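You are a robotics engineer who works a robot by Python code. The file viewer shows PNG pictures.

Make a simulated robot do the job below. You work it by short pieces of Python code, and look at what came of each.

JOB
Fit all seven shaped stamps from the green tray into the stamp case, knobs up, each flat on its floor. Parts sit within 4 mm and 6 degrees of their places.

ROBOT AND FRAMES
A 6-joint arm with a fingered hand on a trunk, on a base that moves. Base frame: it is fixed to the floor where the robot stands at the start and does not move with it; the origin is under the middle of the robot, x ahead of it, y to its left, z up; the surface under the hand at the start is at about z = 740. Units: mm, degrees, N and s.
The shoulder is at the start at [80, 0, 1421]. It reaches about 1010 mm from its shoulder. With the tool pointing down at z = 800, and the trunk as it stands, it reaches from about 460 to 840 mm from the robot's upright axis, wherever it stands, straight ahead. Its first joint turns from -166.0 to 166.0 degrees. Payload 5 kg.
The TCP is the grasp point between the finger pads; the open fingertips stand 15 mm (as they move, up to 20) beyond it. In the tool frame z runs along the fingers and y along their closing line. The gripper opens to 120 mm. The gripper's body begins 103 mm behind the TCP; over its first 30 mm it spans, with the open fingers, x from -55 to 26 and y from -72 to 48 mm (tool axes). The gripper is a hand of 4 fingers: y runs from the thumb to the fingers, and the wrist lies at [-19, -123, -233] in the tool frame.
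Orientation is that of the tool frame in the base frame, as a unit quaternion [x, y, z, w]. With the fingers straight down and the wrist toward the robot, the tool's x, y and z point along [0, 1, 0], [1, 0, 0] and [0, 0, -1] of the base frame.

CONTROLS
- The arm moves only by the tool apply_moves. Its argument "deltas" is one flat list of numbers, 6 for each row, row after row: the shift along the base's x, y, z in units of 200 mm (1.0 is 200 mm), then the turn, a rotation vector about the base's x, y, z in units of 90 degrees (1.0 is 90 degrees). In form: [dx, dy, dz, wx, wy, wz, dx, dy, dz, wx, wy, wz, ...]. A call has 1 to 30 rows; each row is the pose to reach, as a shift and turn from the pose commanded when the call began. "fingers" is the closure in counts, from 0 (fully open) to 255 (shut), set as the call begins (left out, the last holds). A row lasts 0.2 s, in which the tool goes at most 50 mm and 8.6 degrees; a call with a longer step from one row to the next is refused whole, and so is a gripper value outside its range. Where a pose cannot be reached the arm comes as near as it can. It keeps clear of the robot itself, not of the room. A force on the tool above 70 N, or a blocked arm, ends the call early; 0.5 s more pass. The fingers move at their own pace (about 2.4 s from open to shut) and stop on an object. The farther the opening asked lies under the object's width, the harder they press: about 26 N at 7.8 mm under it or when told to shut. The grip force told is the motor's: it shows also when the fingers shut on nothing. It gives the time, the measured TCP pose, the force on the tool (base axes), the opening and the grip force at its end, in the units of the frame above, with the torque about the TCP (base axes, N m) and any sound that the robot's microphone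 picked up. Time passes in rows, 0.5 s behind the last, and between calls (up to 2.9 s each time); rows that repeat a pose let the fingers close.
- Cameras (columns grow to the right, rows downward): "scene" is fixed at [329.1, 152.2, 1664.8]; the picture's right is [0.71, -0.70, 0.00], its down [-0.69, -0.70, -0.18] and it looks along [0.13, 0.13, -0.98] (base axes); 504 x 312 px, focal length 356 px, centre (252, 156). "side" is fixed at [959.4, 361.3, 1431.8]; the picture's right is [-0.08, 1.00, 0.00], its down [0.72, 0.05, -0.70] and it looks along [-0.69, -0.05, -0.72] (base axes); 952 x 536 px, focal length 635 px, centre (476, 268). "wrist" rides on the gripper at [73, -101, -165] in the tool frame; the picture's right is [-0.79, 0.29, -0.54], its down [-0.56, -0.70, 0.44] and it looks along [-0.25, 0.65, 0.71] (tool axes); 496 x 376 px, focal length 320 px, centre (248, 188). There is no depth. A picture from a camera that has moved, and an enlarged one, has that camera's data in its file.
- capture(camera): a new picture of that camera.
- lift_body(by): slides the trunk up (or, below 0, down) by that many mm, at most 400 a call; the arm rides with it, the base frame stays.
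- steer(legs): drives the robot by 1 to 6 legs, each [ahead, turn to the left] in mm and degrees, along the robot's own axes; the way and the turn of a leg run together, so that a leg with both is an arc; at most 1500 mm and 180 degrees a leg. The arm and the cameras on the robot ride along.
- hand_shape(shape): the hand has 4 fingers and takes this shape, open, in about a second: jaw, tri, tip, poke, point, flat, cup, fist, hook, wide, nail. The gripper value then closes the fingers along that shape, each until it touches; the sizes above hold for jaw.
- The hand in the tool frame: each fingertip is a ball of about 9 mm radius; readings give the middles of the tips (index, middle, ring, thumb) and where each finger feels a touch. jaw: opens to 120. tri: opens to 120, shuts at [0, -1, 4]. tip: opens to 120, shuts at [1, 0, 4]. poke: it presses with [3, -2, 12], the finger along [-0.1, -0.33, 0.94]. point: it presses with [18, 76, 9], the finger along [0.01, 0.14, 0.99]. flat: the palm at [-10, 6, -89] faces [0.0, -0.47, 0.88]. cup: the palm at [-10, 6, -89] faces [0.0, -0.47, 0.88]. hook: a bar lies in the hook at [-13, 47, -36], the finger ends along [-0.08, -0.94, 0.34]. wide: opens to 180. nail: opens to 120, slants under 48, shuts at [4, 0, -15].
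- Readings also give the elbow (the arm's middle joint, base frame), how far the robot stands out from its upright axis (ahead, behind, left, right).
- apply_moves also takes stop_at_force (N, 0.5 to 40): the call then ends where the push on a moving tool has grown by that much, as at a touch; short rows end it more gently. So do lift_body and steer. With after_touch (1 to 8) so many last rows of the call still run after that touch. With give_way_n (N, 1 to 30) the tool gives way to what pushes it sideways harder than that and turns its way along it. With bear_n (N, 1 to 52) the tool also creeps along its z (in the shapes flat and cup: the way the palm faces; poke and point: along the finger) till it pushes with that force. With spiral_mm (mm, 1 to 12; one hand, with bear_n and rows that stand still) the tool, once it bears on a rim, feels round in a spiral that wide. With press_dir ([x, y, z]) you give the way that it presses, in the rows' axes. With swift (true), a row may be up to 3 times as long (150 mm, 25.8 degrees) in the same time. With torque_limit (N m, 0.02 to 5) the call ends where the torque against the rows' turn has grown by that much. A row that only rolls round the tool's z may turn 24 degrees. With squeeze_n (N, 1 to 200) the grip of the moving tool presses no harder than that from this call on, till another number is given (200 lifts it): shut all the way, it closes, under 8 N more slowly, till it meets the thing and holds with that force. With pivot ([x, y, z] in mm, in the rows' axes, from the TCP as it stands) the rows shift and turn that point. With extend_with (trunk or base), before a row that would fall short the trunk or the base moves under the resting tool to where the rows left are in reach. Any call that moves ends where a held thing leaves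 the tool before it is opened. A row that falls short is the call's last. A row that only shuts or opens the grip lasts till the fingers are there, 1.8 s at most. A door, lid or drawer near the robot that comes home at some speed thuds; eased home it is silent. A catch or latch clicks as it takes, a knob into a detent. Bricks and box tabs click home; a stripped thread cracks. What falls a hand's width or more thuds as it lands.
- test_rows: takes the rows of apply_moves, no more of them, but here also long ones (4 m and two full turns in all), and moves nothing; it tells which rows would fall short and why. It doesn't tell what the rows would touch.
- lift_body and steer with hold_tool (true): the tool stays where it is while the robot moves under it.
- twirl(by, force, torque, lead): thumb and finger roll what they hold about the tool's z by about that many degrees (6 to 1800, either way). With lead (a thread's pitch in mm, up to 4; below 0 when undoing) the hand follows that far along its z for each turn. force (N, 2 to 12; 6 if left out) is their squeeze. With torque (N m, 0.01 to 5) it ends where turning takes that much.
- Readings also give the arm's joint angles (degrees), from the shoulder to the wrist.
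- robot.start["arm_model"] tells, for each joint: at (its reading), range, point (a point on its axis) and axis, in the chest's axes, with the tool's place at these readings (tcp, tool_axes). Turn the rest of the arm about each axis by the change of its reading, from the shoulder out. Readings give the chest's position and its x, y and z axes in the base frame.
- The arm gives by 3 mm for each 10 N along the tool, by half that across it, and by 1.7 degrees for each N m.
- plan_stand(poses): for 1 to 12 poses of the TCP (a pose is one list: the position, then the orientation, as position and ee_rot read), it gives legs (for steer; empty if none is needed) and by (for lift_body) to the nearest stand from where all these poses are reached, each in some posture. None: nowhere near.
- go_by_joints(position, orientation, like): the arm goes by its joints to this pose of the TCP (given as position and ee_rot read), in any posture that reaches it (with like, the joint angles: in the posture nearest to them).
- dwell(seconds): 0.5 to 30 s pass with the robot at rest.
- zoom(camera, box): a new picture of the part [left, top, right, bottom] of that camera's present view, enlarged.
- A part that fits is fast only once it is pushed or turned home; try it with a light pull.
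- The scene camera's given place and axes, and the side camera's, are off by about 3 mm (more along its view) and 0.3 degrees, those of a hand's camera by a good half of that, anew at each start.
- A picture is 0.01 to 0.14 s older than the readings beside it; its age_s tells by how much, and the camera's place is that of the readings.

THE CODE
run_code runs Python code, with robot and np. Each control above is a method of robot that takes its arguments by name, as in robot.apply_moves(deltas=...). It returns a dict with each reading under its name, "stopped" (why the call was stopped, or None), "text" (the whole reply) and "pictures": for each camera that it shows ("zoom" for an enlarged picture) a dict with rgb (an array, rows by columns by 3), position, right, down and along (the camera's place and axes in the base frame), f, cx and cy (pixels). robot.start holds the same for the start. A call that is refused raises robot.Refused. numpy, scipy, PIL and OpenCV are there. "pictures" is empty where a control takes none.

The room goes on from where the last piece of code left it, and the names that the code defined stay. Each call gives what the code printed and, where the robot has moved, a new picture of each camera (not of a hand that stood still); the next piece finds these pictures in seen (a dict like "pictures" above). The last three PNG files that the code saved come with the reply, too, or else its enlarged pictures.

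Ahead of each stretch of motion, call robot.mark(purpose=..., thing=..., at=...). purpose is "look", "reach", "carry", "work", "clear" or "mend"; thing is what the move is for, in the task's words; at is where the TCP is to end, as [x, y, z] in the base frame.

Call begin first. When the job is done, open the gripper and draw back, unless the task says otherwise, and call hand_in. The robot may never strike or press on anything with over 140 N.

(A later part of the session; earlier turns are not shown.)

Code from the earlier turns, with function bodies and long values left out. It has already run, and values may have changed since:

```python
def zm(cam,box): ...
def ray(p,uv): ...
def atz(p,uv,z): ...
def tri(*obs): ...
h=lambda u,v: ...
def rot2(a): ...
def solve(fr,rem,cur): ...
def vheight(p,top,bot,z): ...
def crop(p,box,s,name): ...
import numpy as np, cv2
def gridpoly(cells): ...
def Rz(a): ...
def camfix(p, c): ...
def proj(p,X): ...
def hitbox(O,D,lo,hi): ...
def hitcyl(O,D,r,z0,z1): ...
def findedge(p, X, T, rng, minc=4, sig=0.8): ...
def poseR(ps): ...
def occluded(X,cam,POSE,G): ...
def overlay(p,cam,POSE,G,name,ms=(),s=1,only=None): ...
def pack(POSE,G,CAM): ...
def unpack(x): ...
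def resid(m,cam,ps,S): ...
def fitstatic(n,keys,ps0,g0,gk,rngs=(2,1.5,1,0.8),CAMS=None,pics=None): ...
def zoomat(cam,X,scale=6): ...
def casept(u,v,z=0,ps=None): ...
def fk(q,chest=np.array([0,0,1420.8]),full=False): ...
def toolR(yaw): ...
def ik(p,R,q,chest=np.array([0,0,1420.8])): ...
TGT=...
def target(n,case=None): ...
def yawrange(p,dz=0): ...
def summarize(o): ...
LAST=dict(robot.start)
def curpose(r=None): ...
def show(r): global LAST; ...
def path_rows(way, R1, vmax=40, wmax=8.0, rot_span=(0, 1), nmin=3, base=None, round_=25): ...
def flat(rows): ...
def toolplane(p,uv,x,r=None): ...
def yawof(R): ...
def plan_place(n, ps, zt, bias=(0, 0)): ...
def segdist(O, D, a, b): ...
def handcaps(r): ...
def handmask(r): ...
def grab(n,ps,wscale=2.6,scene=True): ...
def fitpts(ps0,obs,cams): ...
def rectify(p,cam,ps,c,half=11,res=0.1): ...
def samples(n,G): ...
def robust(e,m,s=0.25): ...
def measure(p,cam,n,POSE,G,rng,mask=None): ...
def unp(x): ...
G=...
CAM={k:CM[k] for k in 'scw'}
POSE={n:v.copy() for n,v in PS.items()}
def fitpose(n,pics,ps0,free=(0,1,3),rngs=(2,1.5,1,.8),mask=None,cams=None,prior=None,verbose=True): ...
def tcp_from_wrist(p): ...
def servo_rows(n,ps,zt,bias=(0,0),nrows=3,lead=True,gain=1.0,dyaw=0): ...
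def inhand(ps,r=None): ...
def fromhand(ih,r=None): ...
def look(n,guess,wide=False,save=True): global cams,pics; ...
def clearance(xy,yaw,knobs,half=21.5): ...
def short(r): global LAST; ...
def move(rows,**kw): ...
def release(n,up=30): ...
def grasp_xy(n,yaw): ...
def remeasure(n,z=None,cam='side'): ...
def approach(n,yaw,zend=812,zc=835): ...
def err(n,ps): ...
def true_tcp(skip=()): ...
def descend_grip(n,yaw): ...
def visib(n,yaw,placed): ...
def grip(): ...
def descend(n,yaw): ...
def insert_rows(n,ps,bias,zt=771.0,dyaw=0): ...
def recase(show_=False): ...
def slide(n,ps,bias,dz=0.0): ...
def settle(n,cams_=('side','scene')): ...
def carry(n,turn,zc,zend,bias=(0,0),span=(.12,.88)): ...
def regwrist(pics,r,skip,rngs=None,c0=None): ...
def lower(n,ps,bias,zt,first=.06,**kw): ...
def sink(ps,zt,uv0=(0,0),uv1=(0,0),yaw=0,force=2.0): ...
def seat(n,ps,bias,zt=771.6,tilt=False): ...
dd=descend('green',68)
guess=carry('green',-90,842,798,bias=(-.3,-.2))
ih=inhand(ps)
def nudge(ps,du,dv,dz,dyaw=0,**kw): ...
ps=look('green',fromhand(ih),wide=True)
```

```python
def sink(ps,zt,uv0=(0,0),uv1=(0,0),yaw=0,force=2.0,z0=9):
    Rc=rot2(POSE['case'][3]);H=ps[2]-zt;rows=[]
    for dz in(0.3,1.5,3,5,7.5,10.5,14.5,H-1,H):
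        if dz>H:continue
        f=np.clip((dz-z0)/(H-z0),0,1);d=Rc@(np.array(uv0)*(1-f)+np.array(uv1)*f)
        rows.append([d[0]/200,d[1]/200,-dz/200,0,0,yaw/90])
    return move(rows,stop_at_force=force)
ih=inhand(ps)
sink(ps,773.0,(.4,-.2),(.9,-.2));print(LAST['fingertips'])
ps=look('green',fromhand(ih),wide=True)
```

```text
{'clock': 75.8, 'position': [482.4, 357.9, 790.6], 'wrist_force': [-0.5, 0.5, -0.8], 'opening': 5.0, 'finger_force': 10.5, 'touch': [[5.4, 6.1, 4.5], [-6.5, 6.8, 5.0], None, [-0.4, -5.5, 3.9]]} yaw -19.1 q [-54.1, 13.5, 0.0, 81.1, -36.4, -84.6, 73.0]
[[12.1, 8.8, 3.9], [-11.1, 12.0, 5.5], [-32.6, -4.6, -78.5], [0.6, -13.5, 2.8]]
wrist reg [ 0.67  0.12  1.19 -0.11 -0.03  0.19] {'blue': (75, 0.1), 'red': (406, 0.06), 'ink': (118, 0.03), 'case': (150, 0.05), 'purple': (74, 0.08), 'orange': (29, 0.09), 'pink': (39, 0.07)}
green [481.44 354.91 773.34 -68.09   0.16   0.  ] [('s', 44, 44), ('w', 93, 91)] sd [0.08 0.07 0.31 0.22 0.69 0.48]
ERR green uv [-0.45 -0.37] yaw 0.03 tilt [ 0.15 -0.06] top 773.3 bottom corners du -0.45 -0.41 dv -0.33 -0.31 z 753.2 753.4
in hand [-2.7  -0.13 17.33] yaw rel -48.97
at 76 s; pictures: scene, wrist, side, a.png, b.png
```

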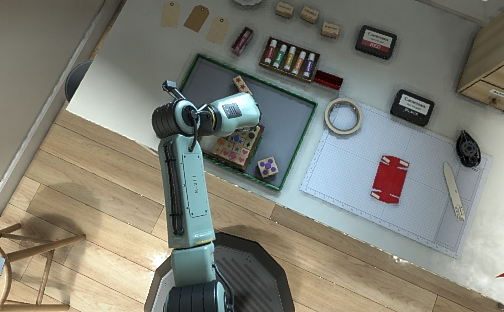

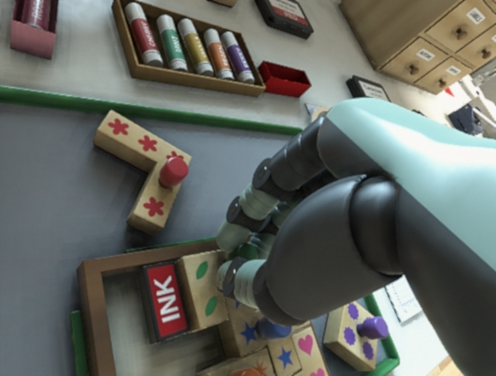

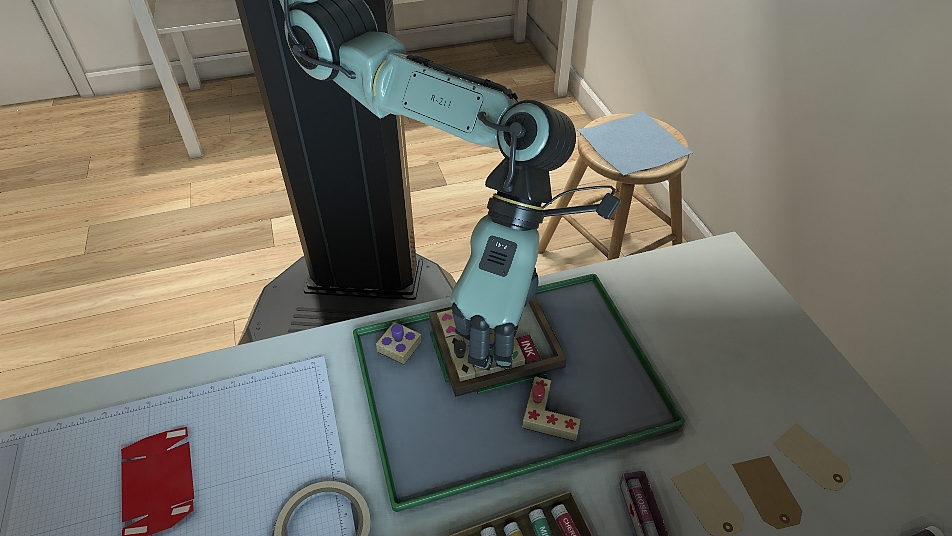

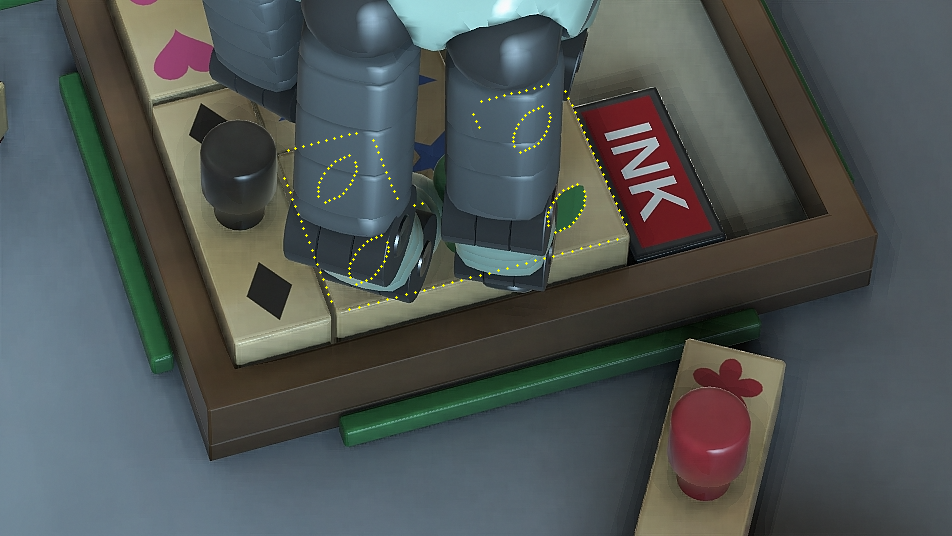

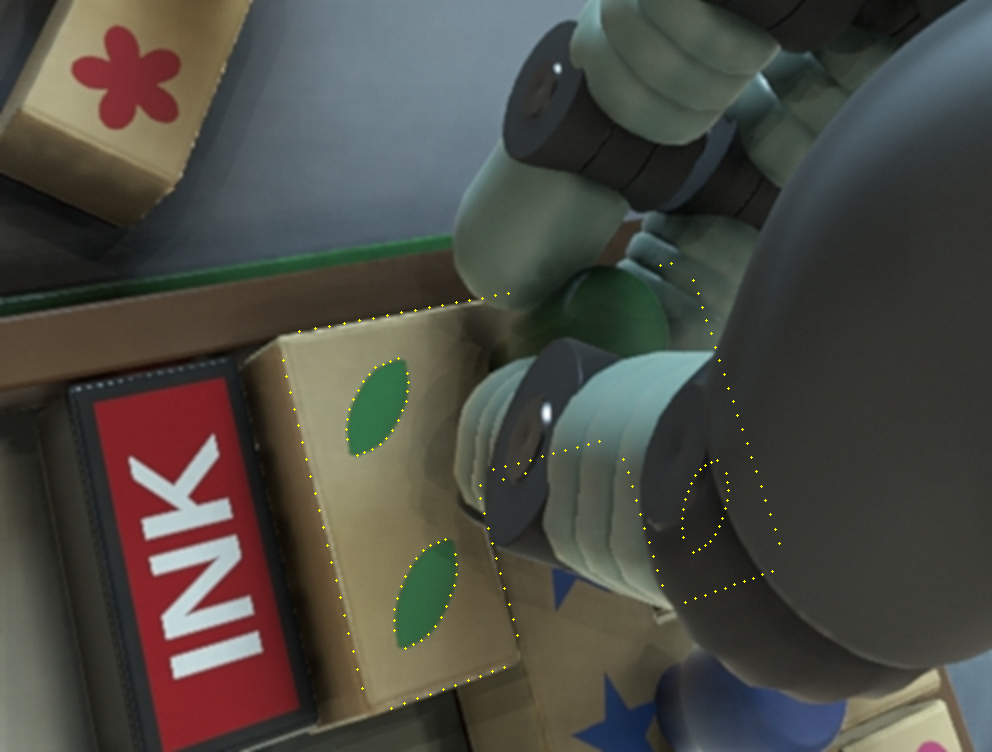

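```python
ih=inhand(ps)
seat('green',ps,(.4,-.2))
ps=look('green',fromhand(ih),wide=True)
```

```text
shift [ 0.73  0.52 -1.75] turn [-0.16  0.   -0.03]
{'clock': 76.6, 'position': [482.3, 357.6, 788.3], 'wrist_force': [0.5, 0.9, -0.1], 'opening': 5.0, 'finger_force': 10.2, 'touch': [[6.3, 6.0, 5.2], [-7.3, 6.9, 4.5], None, [0.0, -6.1, 3.8]]} yaw -19.1 q [-54.1, 13.7, 0.0, 80.6, -36.4, -84.3, 73.2]
wrist reg [-0.4   1.2   1.45 -0.12 -0.12  0.19] {'blue': (70, 0.09), 'red': (403, 0.07), 'ink': (120, 0.02), 'case': (173, 0.1), 'purple': (71, 0.08), 'orange': (30, 0.16), 'pink': (30, 0.06)}
green [482.35 355.92 771.75 -68.13   0.25   0.05] [('s', 48, 40), ('w', 94, 93)] sd [0.07 0.07 0.33 0.21 0.7  0.47]
ERR green uv [0.77 0.23] yaw -0.01 tilt [ 0.25 -0.05] top 771.7 bottom corners du 0.78 0.79 dv 0.31 0.32 z 751.6 751.9
in hand [-1.18  0.39 16.59] yaw rel -49.01
at 77 s; pictures: scene, wrist, side, a.png, b.png
```

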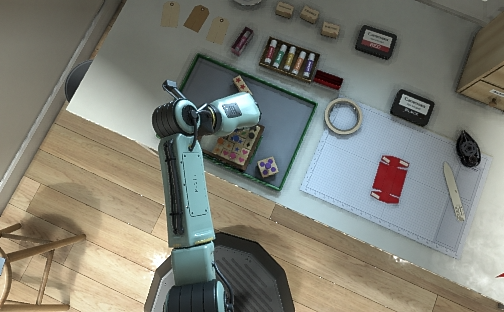

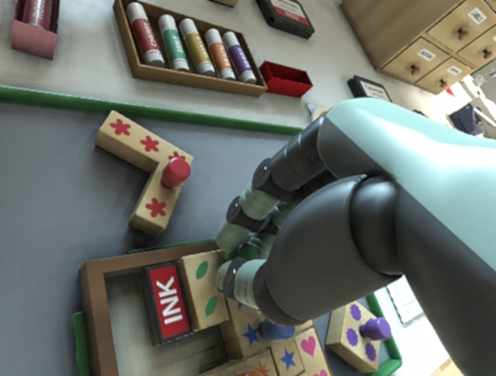

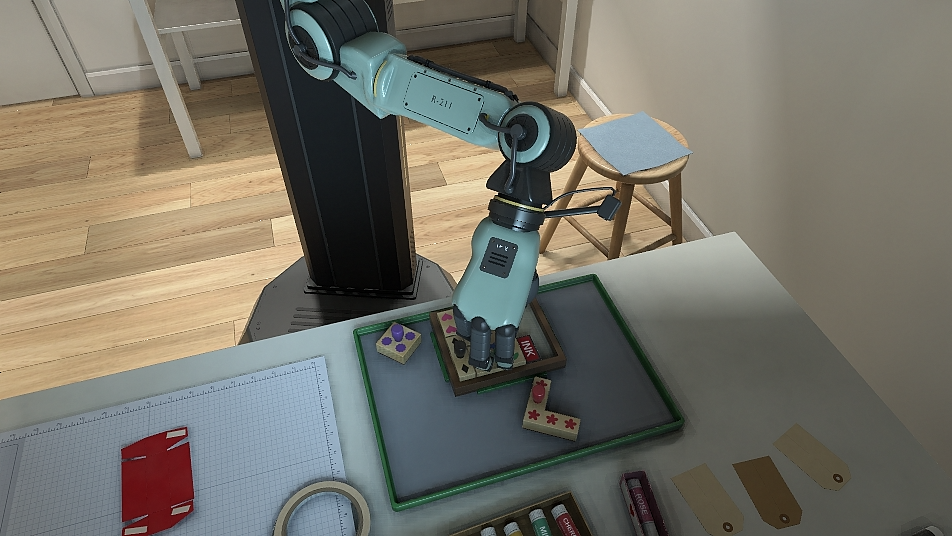

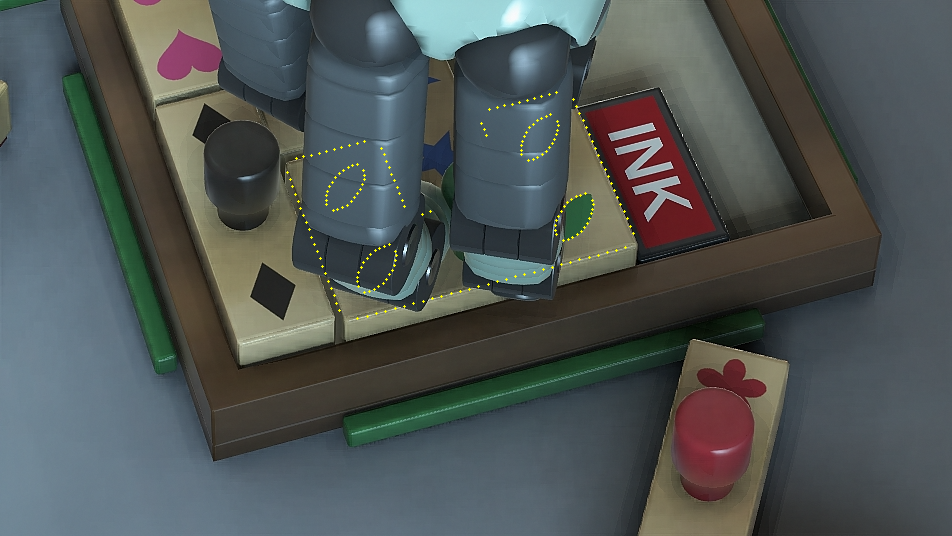

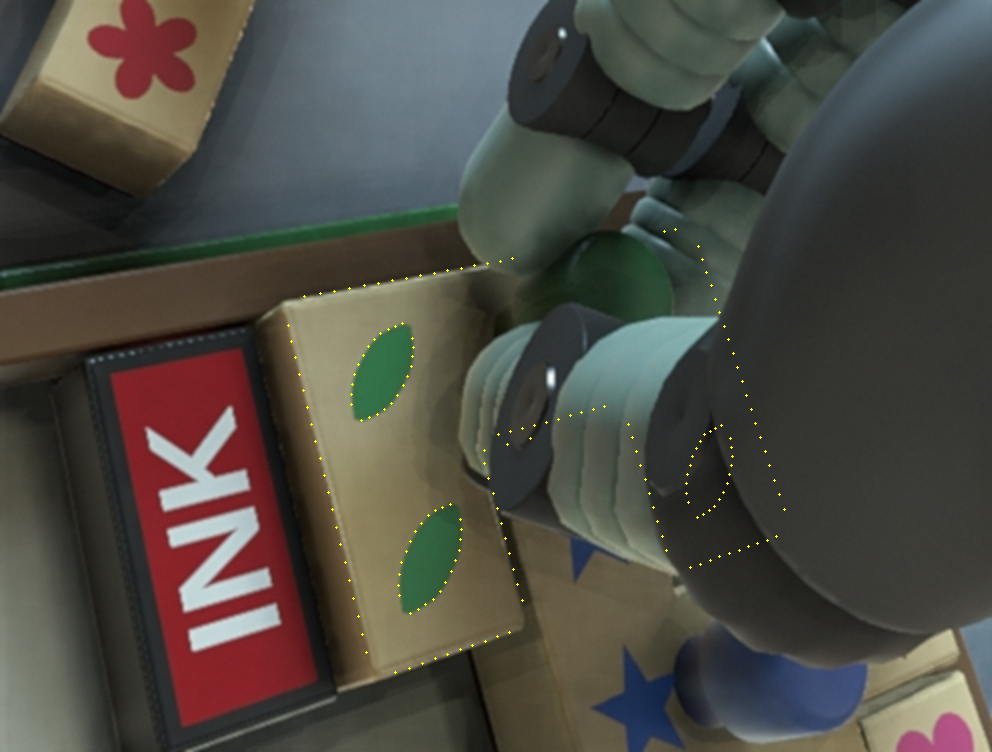

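```python
TGT['purple']=((.5,4.5),90)
release('green')
approach('purple',9,zc=834)
try:
    q,p=remeasure('purple');overlay(p,camfix(p,CAM['s']),POSE,G,'a.png',only=['purple'])
except Exception as e:print(e)
POSE['green']=POSE['green'][:4]
q,q2,pc=recase()
for n in('pink','black','orange','blue','green'):settle(n)
p=zoomat('side',casept(0,0),4.5);overlay(p,camfix(p,CAM['s']),POSE,G,'b.png',s=2)
```

```text
{'clock': 79.0, 'position': [482.0, 357.4, 819.3], 'wrist_force': [-0.5, 0.5, -0.1], 'opening': 27.3, 'finger_force': 0.1} yaw -19.2 q [-54.0, 13.6, 0.0, 85.7, -36.2, -88.3, 70.2]
{'clock': 80.9, 'position': [454.7, 221.3, 810.6], 'wrist_force': [0.5, -0.2, -0.1], 'opening': 27.3, 'finger_force': 0.0} yaw 9.0 q [-35.8, -9.1, 0.0, 110.9, -17.2, -68.8, 28.2]
purple [453.16 222.03 765.7   65.19] [('s', 81, 73)] sd [0.07 0.06 0.24]
   change [-0.06 -0.02  0.   -0.04]
case [436.71 349.18 765.    21.88] [('s0', 139, 87), ('s1', 156, 125), ('s2', 174, 123), ('s3', 202, 110)] sd [0.03 0.02 0.03]
ink [455.22 392.14 764.87  21.85] [('s', 60, 60)] sd [0.09 0.06 0.32]
case change uv [-0.09 -0.02] -0.0032759836865743353 ink [ 0.   -0.01]
pink [407.46 301.82 771.64  21.83  -0.02  -0.21] [('s', 163, 139), ('c', 146, 108)] sd [0.03 0.03 0.06 0.07 0.19 0.19]
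ERR pink uv [-0.88 -0.06] yaw -0.05 tilt [-0.09 -0.19] top 771.6 bottom corners du -0.85 -0.79 dv -0.12 -0.08 z 751.6 751.8
ERR pink uv [-0.87 -0.06] yaw -0.07 tilt [0. 0.] top 771.7 bottom corners du -0.91 -0.83 dv -0.1 -0.05 z 751.7 751.7
black [477.47 305.91 771.67  21.82  -0.63  -0.56] [('s', 102, 97), ('c', 93, 82)] sd [0.05 0.03 0.09 0.08 0.77 0.35]
ERR black uv [-0.39 -0.35] yaw -0.06 tilt [-0.8  -0.29] top 771.7 bottom corners du -0.31 -0.28 dv -0.67 -0.6 z 751.4 752.0
ERR black uv [-0.37 -0.37] yaw -0.03 tilt [0. 0.] top 771.7 bottom corners du -0.37 -0.36 dv -0.38 -0.35 z 751.7 751.7
orange [ 411.88  350.87  771.87 -158.97    0.48   -0.26] [('s', 77, 62), ('c', 116, 83)] sd [0.06 0.05 0.16 0.14 0.45 0.26]
ERR orange uv [-0.5 -0.2] yaw -0.85 tilt [ 0.35 -0.42] top 771.9 bottom corners du -0.84 -0.2 dv -0.23 0.41 z 751.6 752.0
ERR orange uv [-0.5  -0.17] yaw -0.82 tilt [0. 0.] top 771.7 bottom corners du -0.96 -0.34 dv -0.32 0.29 z 751.7 751.7
blue [444.38 328.04 771.71  22.55  -0.18  -0.33] [('s', 139, 123), ('c', 147, 112)] sd [0.03 0.03 0.06 0.08 0.23 0.25]
ERR blue uv [-0.85 -0.5 ] yaw 0.67 tilt [-0.29 -0.24] top 771.7 bottom corners du -1.02 -0.51 dv -0.98 -0.22 z 751.6 751.9
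ERR blue uv [-0.85 -0.5 ] yaw 0.67 tilt [0. 0.] top 771.7 bottom corners du -1.1 -0.59 dv -0.88 -0.12 z 751.7 751.7
green [482.07 356.11 771.78 -67.58   0.11  -0.18] [('s', 201, 170), ('c', 193, 151)] sd [0.03 0.02 0.06 0.05 0.13 0.18]
ERR green uv [0.58 0.51] yaw 0.54 tilt [ 0.04 -0.21] top 771.8 bottom corners du 0.35 0.96 dv 0.22 0.63 z 751.6 751.8
ERR green uv [0.59 0.52] yaw 0.54 tilt [0. 0.] top 771.7 bottom corners du 0.28 0.9 dv 0.21 0.62 z 751.7 751.7
at 81 s; pictures: scene, wrist, side, a.png, b.png
```

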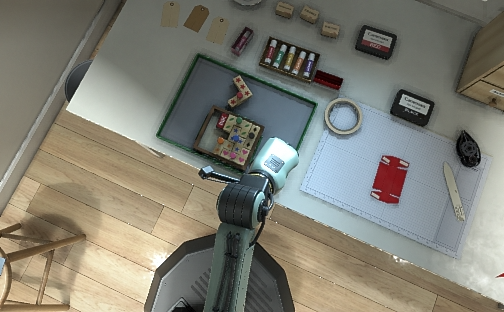

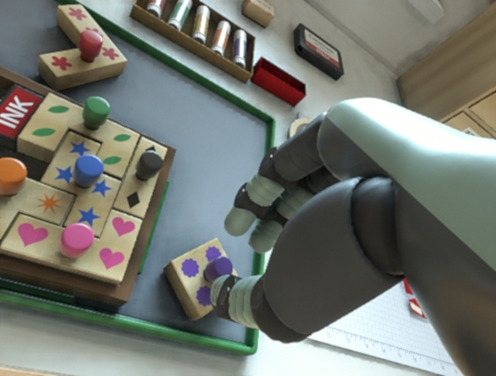

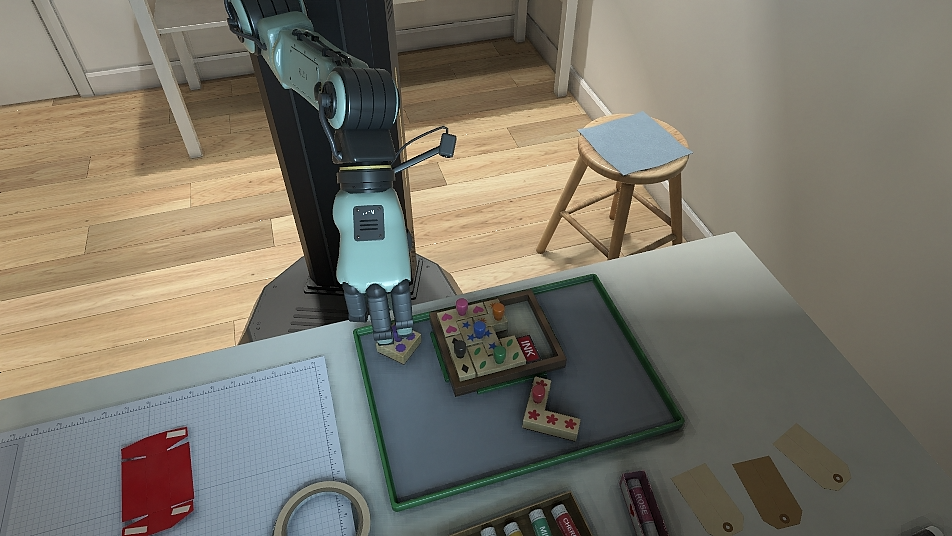

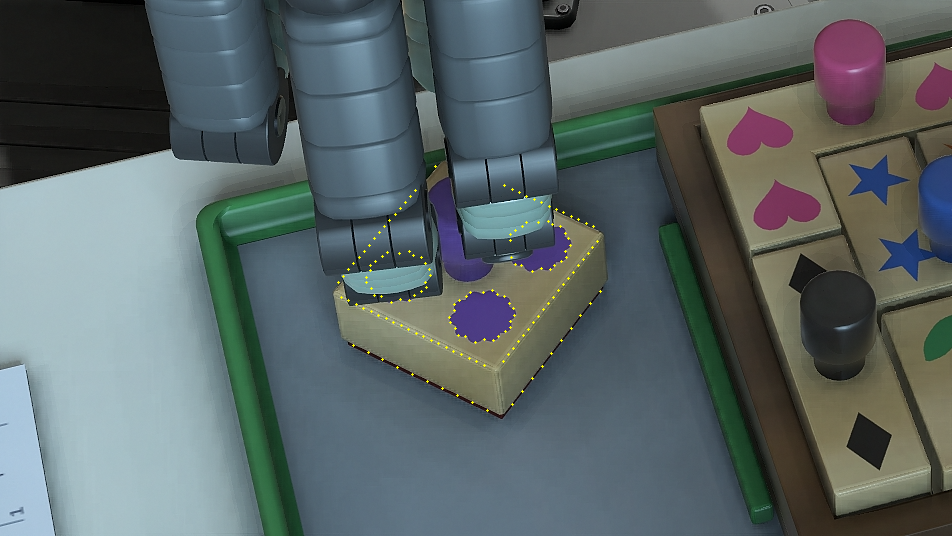

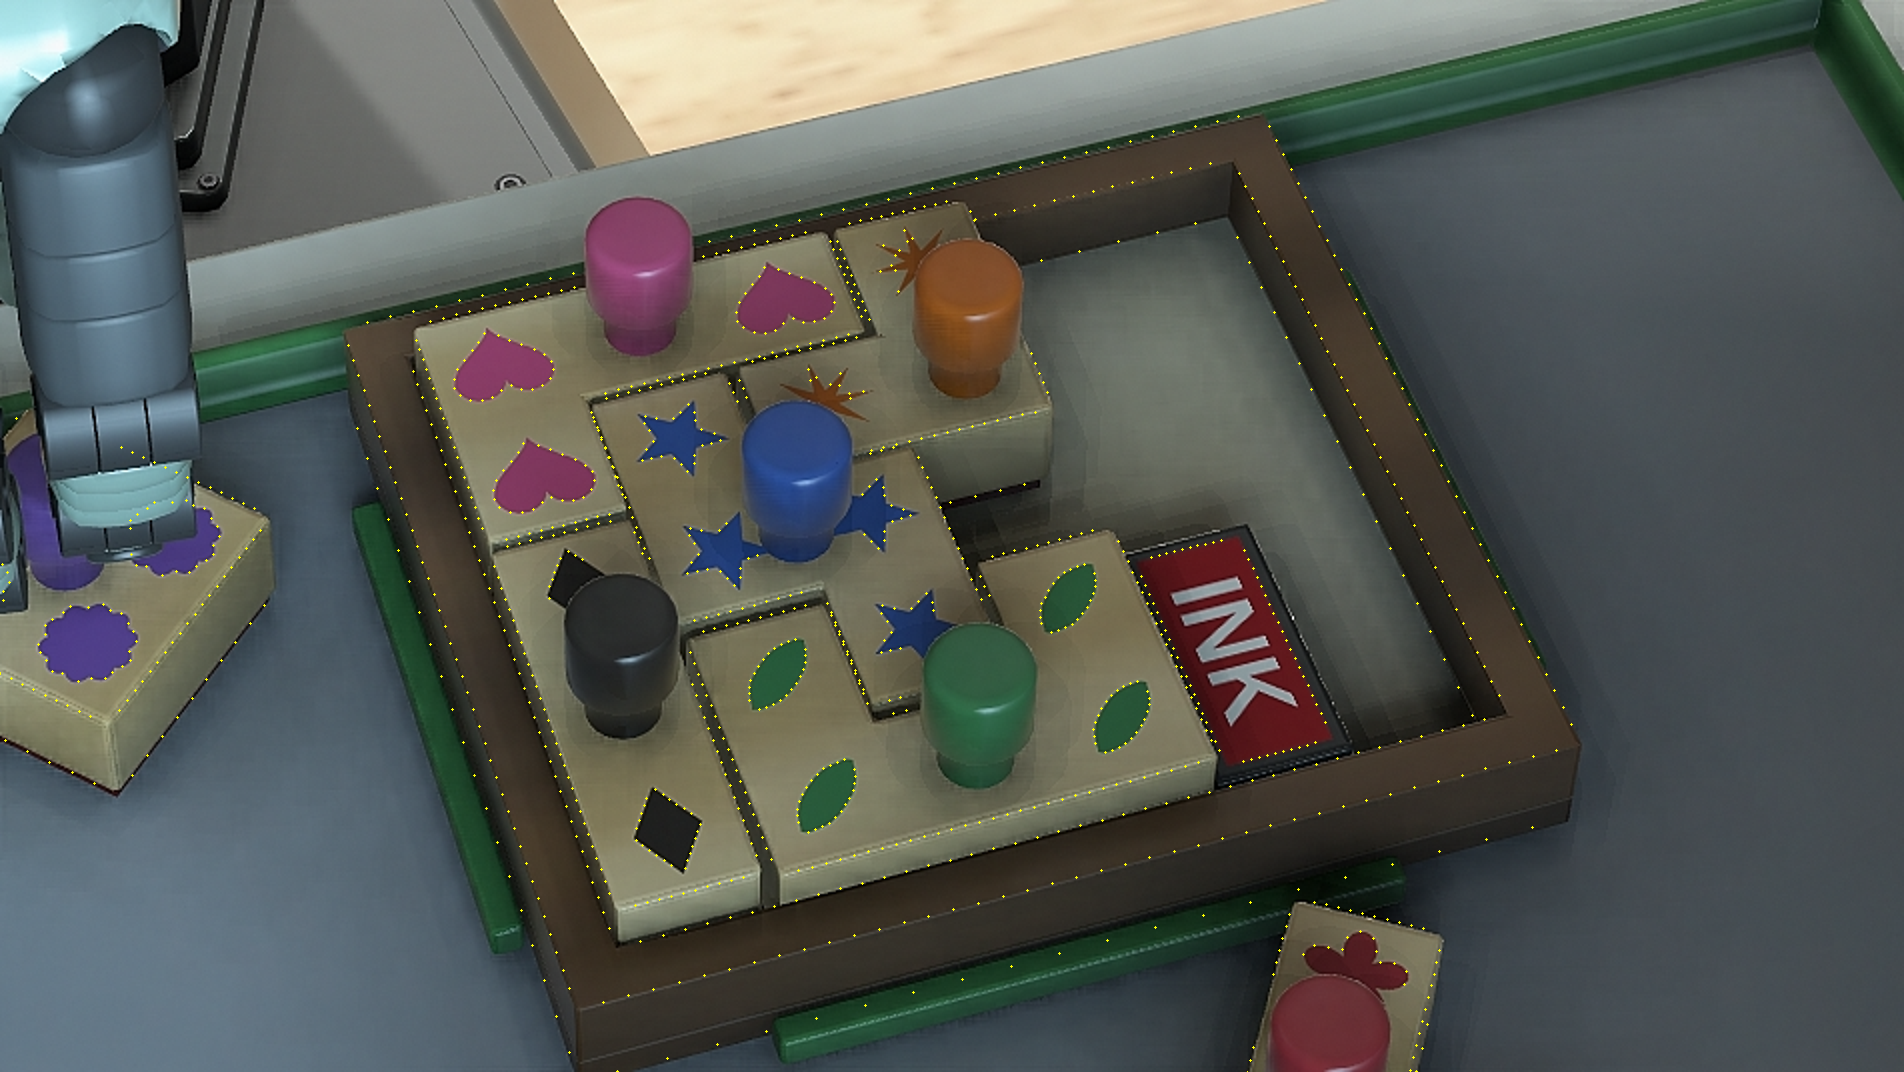

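```python
POSE['case']=np.array([436.76,349.2,765.,21.88])
dd=descend('purple',9);print(dd)
assert dd<3
grip()
guess=carry('purple',46.7,846,797.5,bias=(1.0,.8))
ps=look('purple',guess,wide=True)
```

```text
wrist reg [-0.48 -0.88  2.06  0.08 -0.18  0.27] {'blue': (173, 0.09), 'black': (109, 0.04), 'red': (202, 0.1), 'green': (302, 0.06), 'ink': (59, 0.05), 'case': (188, 0.12), 'purple': (244, 0.06), 'orange': (58, 0.06), 'pink': (238, 0.08)}
tcp [454.3  220.56 812.01] read [454.7 221.3 810.6]
d [ -1.37   1.45 -28.21]
{'clock': 81.9, 'position': [452.0, 222.9, 782.9], 'wrist_force': [-1.4, 0.0, 1.1], 'opening': 27.3, 'finger_force': 0.0} yaw 8.9 q [-36.3, -9.4, 0.0, 106.5, -18.1, -64.4, 30.4]
purple [452.96 223.27 765.7   65.3 ] [('w', 68, 65)] sd [0.08 0.05 0.27]
1.2465420638305726
{'clock': 83.6, 'position': [451.9, 222.7, 783.0], 'wrist_force': [-0.5, -0.4, -0.2], 'opening': 6.5, 'finger_force': 9.5, 'touch': [[6.3, 8.4, 5.3], [-5.6, 6.3, 4.8], None, [1.1, -6.6, 3.7]]} yaw 8.9 q [-36.3, -9.4, 0.0, 106.5, -18.1, -64.4, 30.4]
[[11.7, 13.1, 4.4], [-11.2, 9.3, 3.4], [-33.3, -8.3, -71.0], [1.3, -13.0, 2.5]]
wrist reg [ 0.09  0.13  1.28  0.01 -0.07  0.2 ] {'blue': (180, 0.09), 'black': (122, 0.05), 'red': (134, 0.1), 'green': (256, 0.07), 'ink': (48, 0.04), 'case': (226, 0.14), 'purple': (47, 0.58), 'orange': (58, 0.05), 'pink': (245, 0.07)}
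tcp [452.11 221.9  784.29] read [451.9 222.7 783. ]
to [390.18 378.71 816.09] turn 46.647934757311575 ih [ 0.06  1.1  18.59]
{'clock': 86.2, 'position': [390.7, 380.0, 814.5], 'wrist_force': [0.9, 0.3, -0.9], 'opening': 5.5, 'finger_force': 14.0, 'touch': [[7.3, 8.8, 5.0], [-5.3, 5.6, 4.1], None, [0.7, -4.8, 4.4]]} yaw 55.7 q [-45.9, -1.2, 0.0, 103.5, 6.7, -65.8, -10.4]
11 [[11.4, 11.9, 5.0], [-12.3, 9.2, 4.1], [-32.6, -4.9, -77.9], [-0.1, -12.3, 3.4]]
wrist reg [-0.26 -0.71  0.72  0.01 -0.15  0.09] {'orange': (63, 0.08), 'case': (138, 0.23), 'blue': (53, 0.11), 'black': (26, 0.1), 'pink': (42, 0.08)}
purple [388.59 382.04 797.03 110.34  -1.1    1.59] [('s', 69, 62), ('w', 77, 60)] sd [0.06 0.05 0.08 0.17 0.34 0.36]
ERR purple uv [0.54 4.43] yaw -1.54 tilt [-0.43  1.89] top 797.0 bottom corners du -0.72 0.47 dv 3.69 4.87 z 776.2 777.9
in hand [ 2.82  0.48 17.48] yaw rel 54.64
at 86 s; pictures: scene, wrist, side, c.png, a.png, b.png
```

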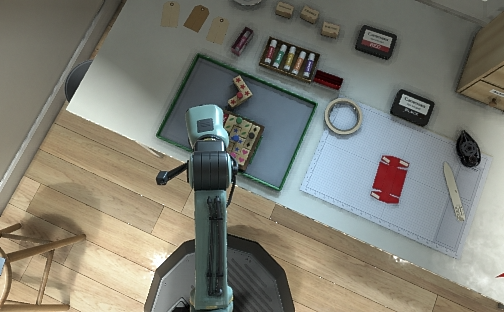

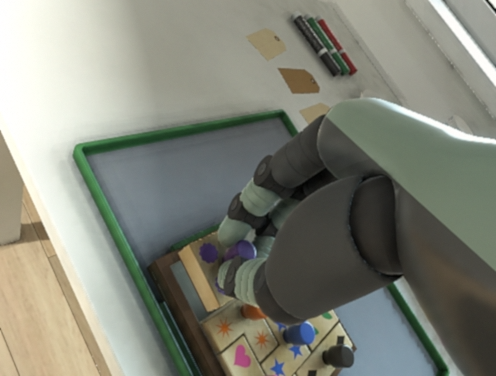

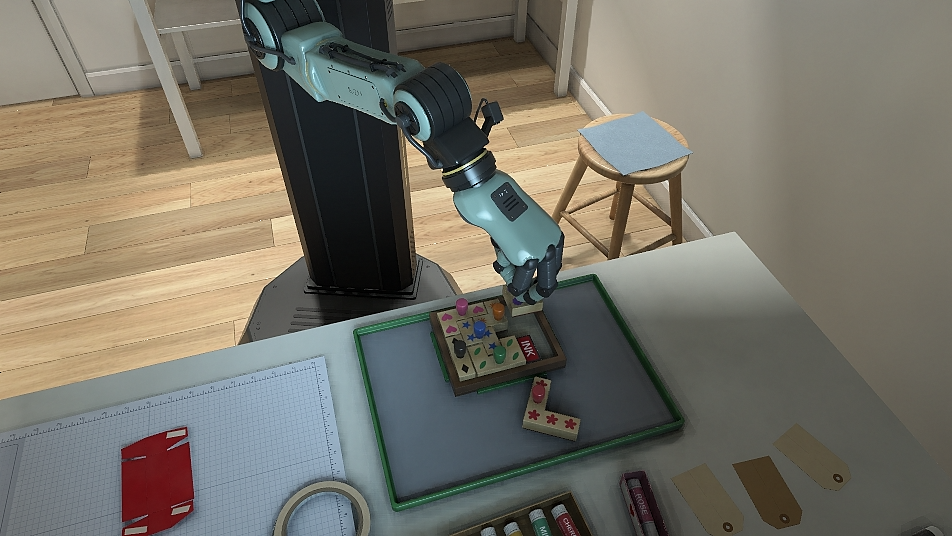

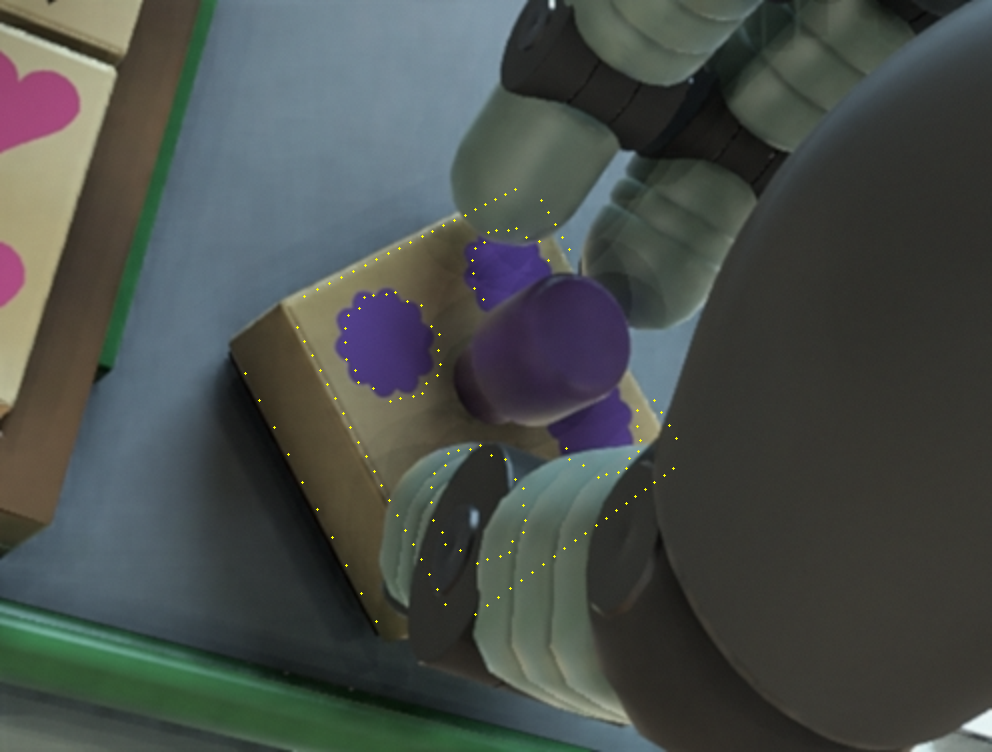

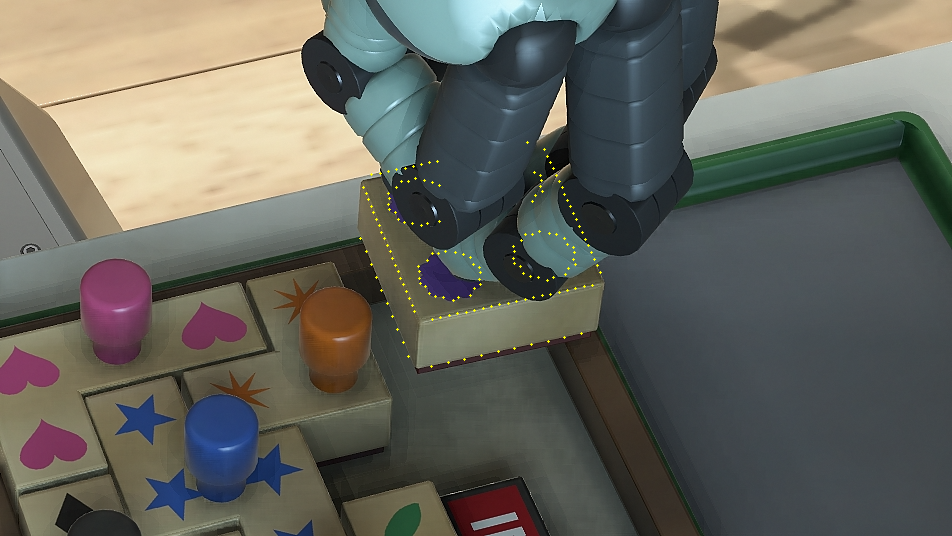

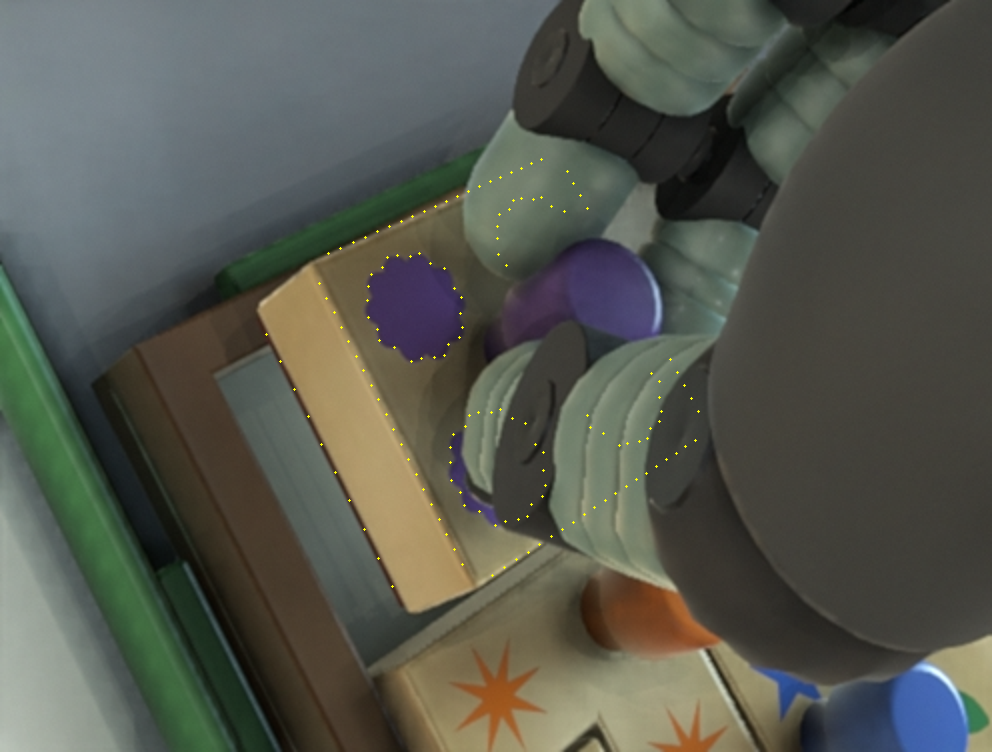

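```python
ih=inhand(ps)
e=servo_rows('purple',ps,787.3,(1.3,.6),nrows=1)[0]
move([np.r_[e[:2]*fl,e[2]*f,e[3:]*fl] for fl,f in((.55,.08),(.9,.25),(1,.6),(1,1))]);print(LAST['fingertips'])
ps=look('purple',fromhand(ih),wide=True)
```

```text
shift [ 1.71 -3.56 -9.72] turn [ 1.12 -1.58  1.54]
{'clock': 87.4, 'position': [391.4, 376.5, 803.9], 'wrist_force': [0.2, -0.2, -0.9], 'opening': 6.9, 'finger_force': 14.0, 'touch': [[6.4, 8.0, 4.5], [-6.0, 6.3, 4.3], None, [1.0, -4.6, 3.2]]} yaw 57.1 q [-45.3, -2.5, 0.0, 102.6, 7.8, -62.1, -13.2]
[[10.3, 11.3, 3.6], [-11.5, 7.7, 3.7], [-32.6, -4.9, -77.9], [-1.1, -12.7, 3.3]]
wrist reg [-0.88 -0.58  0.99 -0.06 -0.13  0.15] {'orange': (54, 0.07), 'case': (147, 0.09), 'blue': (43, 0.1), 'black': (24, 0.09), 'pink': (45, 0.12)}
purple [390.23 378.21 787.68 111.46  -1.12   0.36] [('s', 72, 66), ('w', 78, 66)] sd [0.06 0.05 0.07 0.16 0.31 0.34]
ERR purple uv [0.64 0.26] yaw -0.42 tilt [-0.9   0.75] top 787.7 bottom corners du 0.22 0.53 dv -0.22 0.11 z 767.1 768.3
in hand [ 2.07  0.32 16.22] yaw rel 54.34
at 87 s; pictures: scene, wrist, side, a.png, b.png
```

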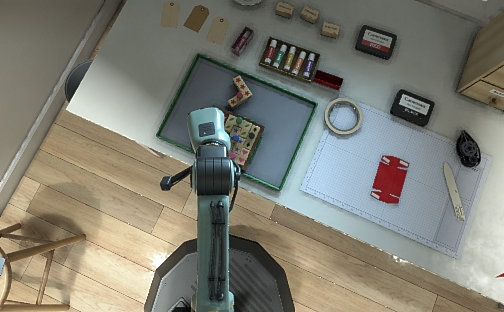

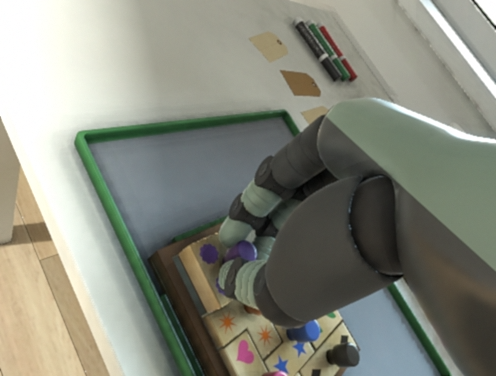

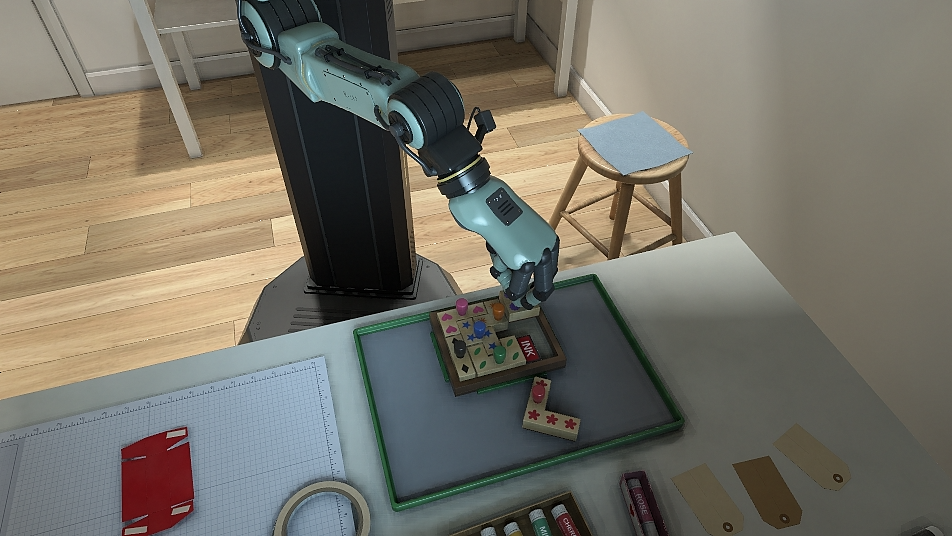

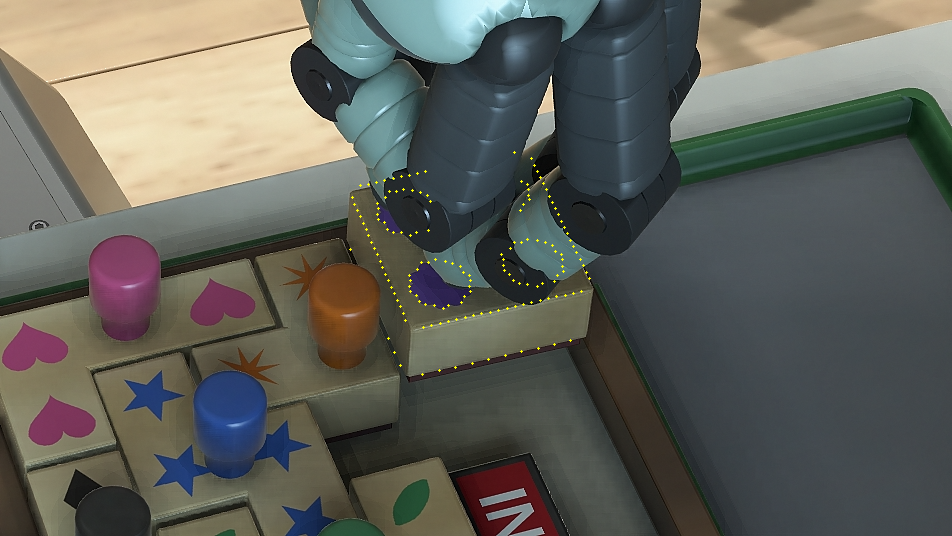

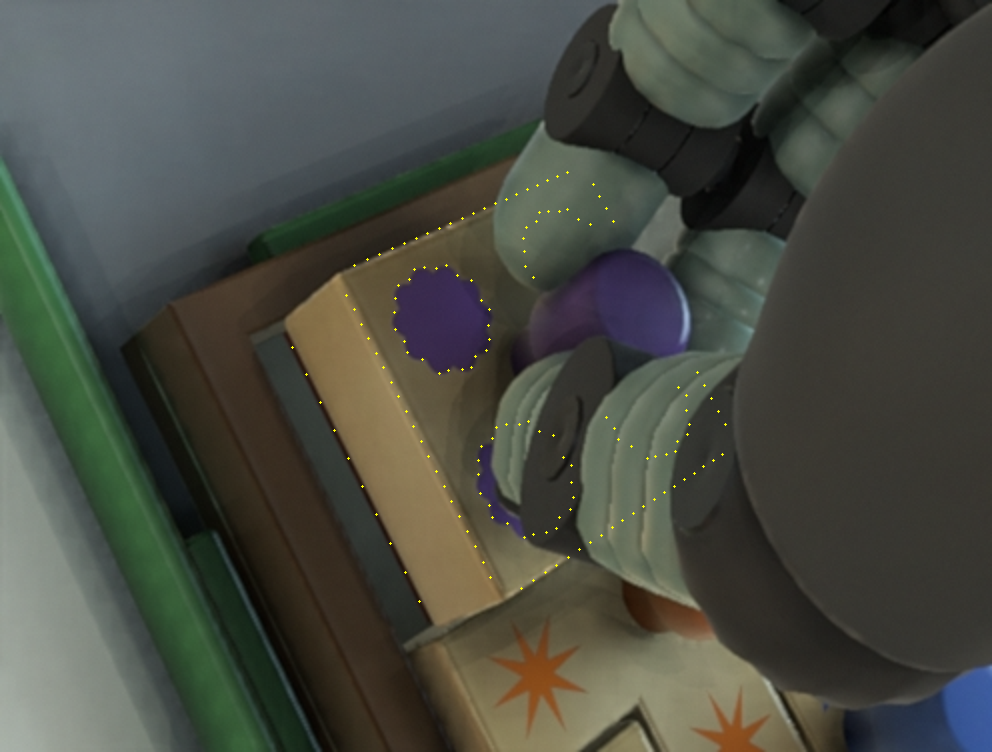

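```python
ih=inhand(ps)
e=servo_rows('purple',ps,773.2,(.7,.05),nrows=1)[0]
move([np.r_[e[:2]*fl,e[2]*f,e[3:]*fl] for fl,f in((.6,.05),(1,.14),(1,.28),(1,.45),(1,.68),(1,.9),(1,1))],stop_at_force=2);print(LAST['fingertips'])
ps=look('purple',fromhand(ih),wide=True)
```

```text
shift [  0.05  -0.48 -14.51] turn [ 1.12 -0.35  0.42]
{'clock': 89.1, 'position': [391.2, 377.0, 790.9], 'wrist_force': [-0.7, -0.8, -0.1], 'opening': 6.6, 'finger_force': 13.7, 'touch': [[7.3, 7.9, 3.2], [-6.7, 6.0, 4.3], None, [0.9, -4.4, 3.0]]} yaw 57.5 q [-44.7, -3.2, 0.0, 100.5, 9.4, -58.1, -15.1]
[[10.3, 11.3, 3.6], [-11.8, 9.0, 4.0], [-32.6, -4.9, -77.9], [-1.1, -12.7, 3.3]]
wrist reg [-0.82 -0.23  0.67 -0.03 -0.16  0.08] {'orange': (33, 0.11), 'case': (131, 0.08), 'blue': (44, 0.1), 'black': (25, 0.09), 'pink': (40, 0.09)}
purple [391.47 378.39 773.54 112.6    0.45  -0.03] [('s', 59, 54), ('w', 67, 49)] sd [0.07 0.05 0.08 0.17 0.34 0.41]
ERR purple uv [ 1.85 -0.03] yaw 0.72 tilt [ 0.4 -0.2] top 773.5 bottom corners du 1.65 2.2 dv -0.17 0.38 z 753.3 753.8
in hand [ 0.62  0.31 17.4 ] yaw rel 55.11
at 89 s; pictures: scene, wrist, side, a.png, b.png
```

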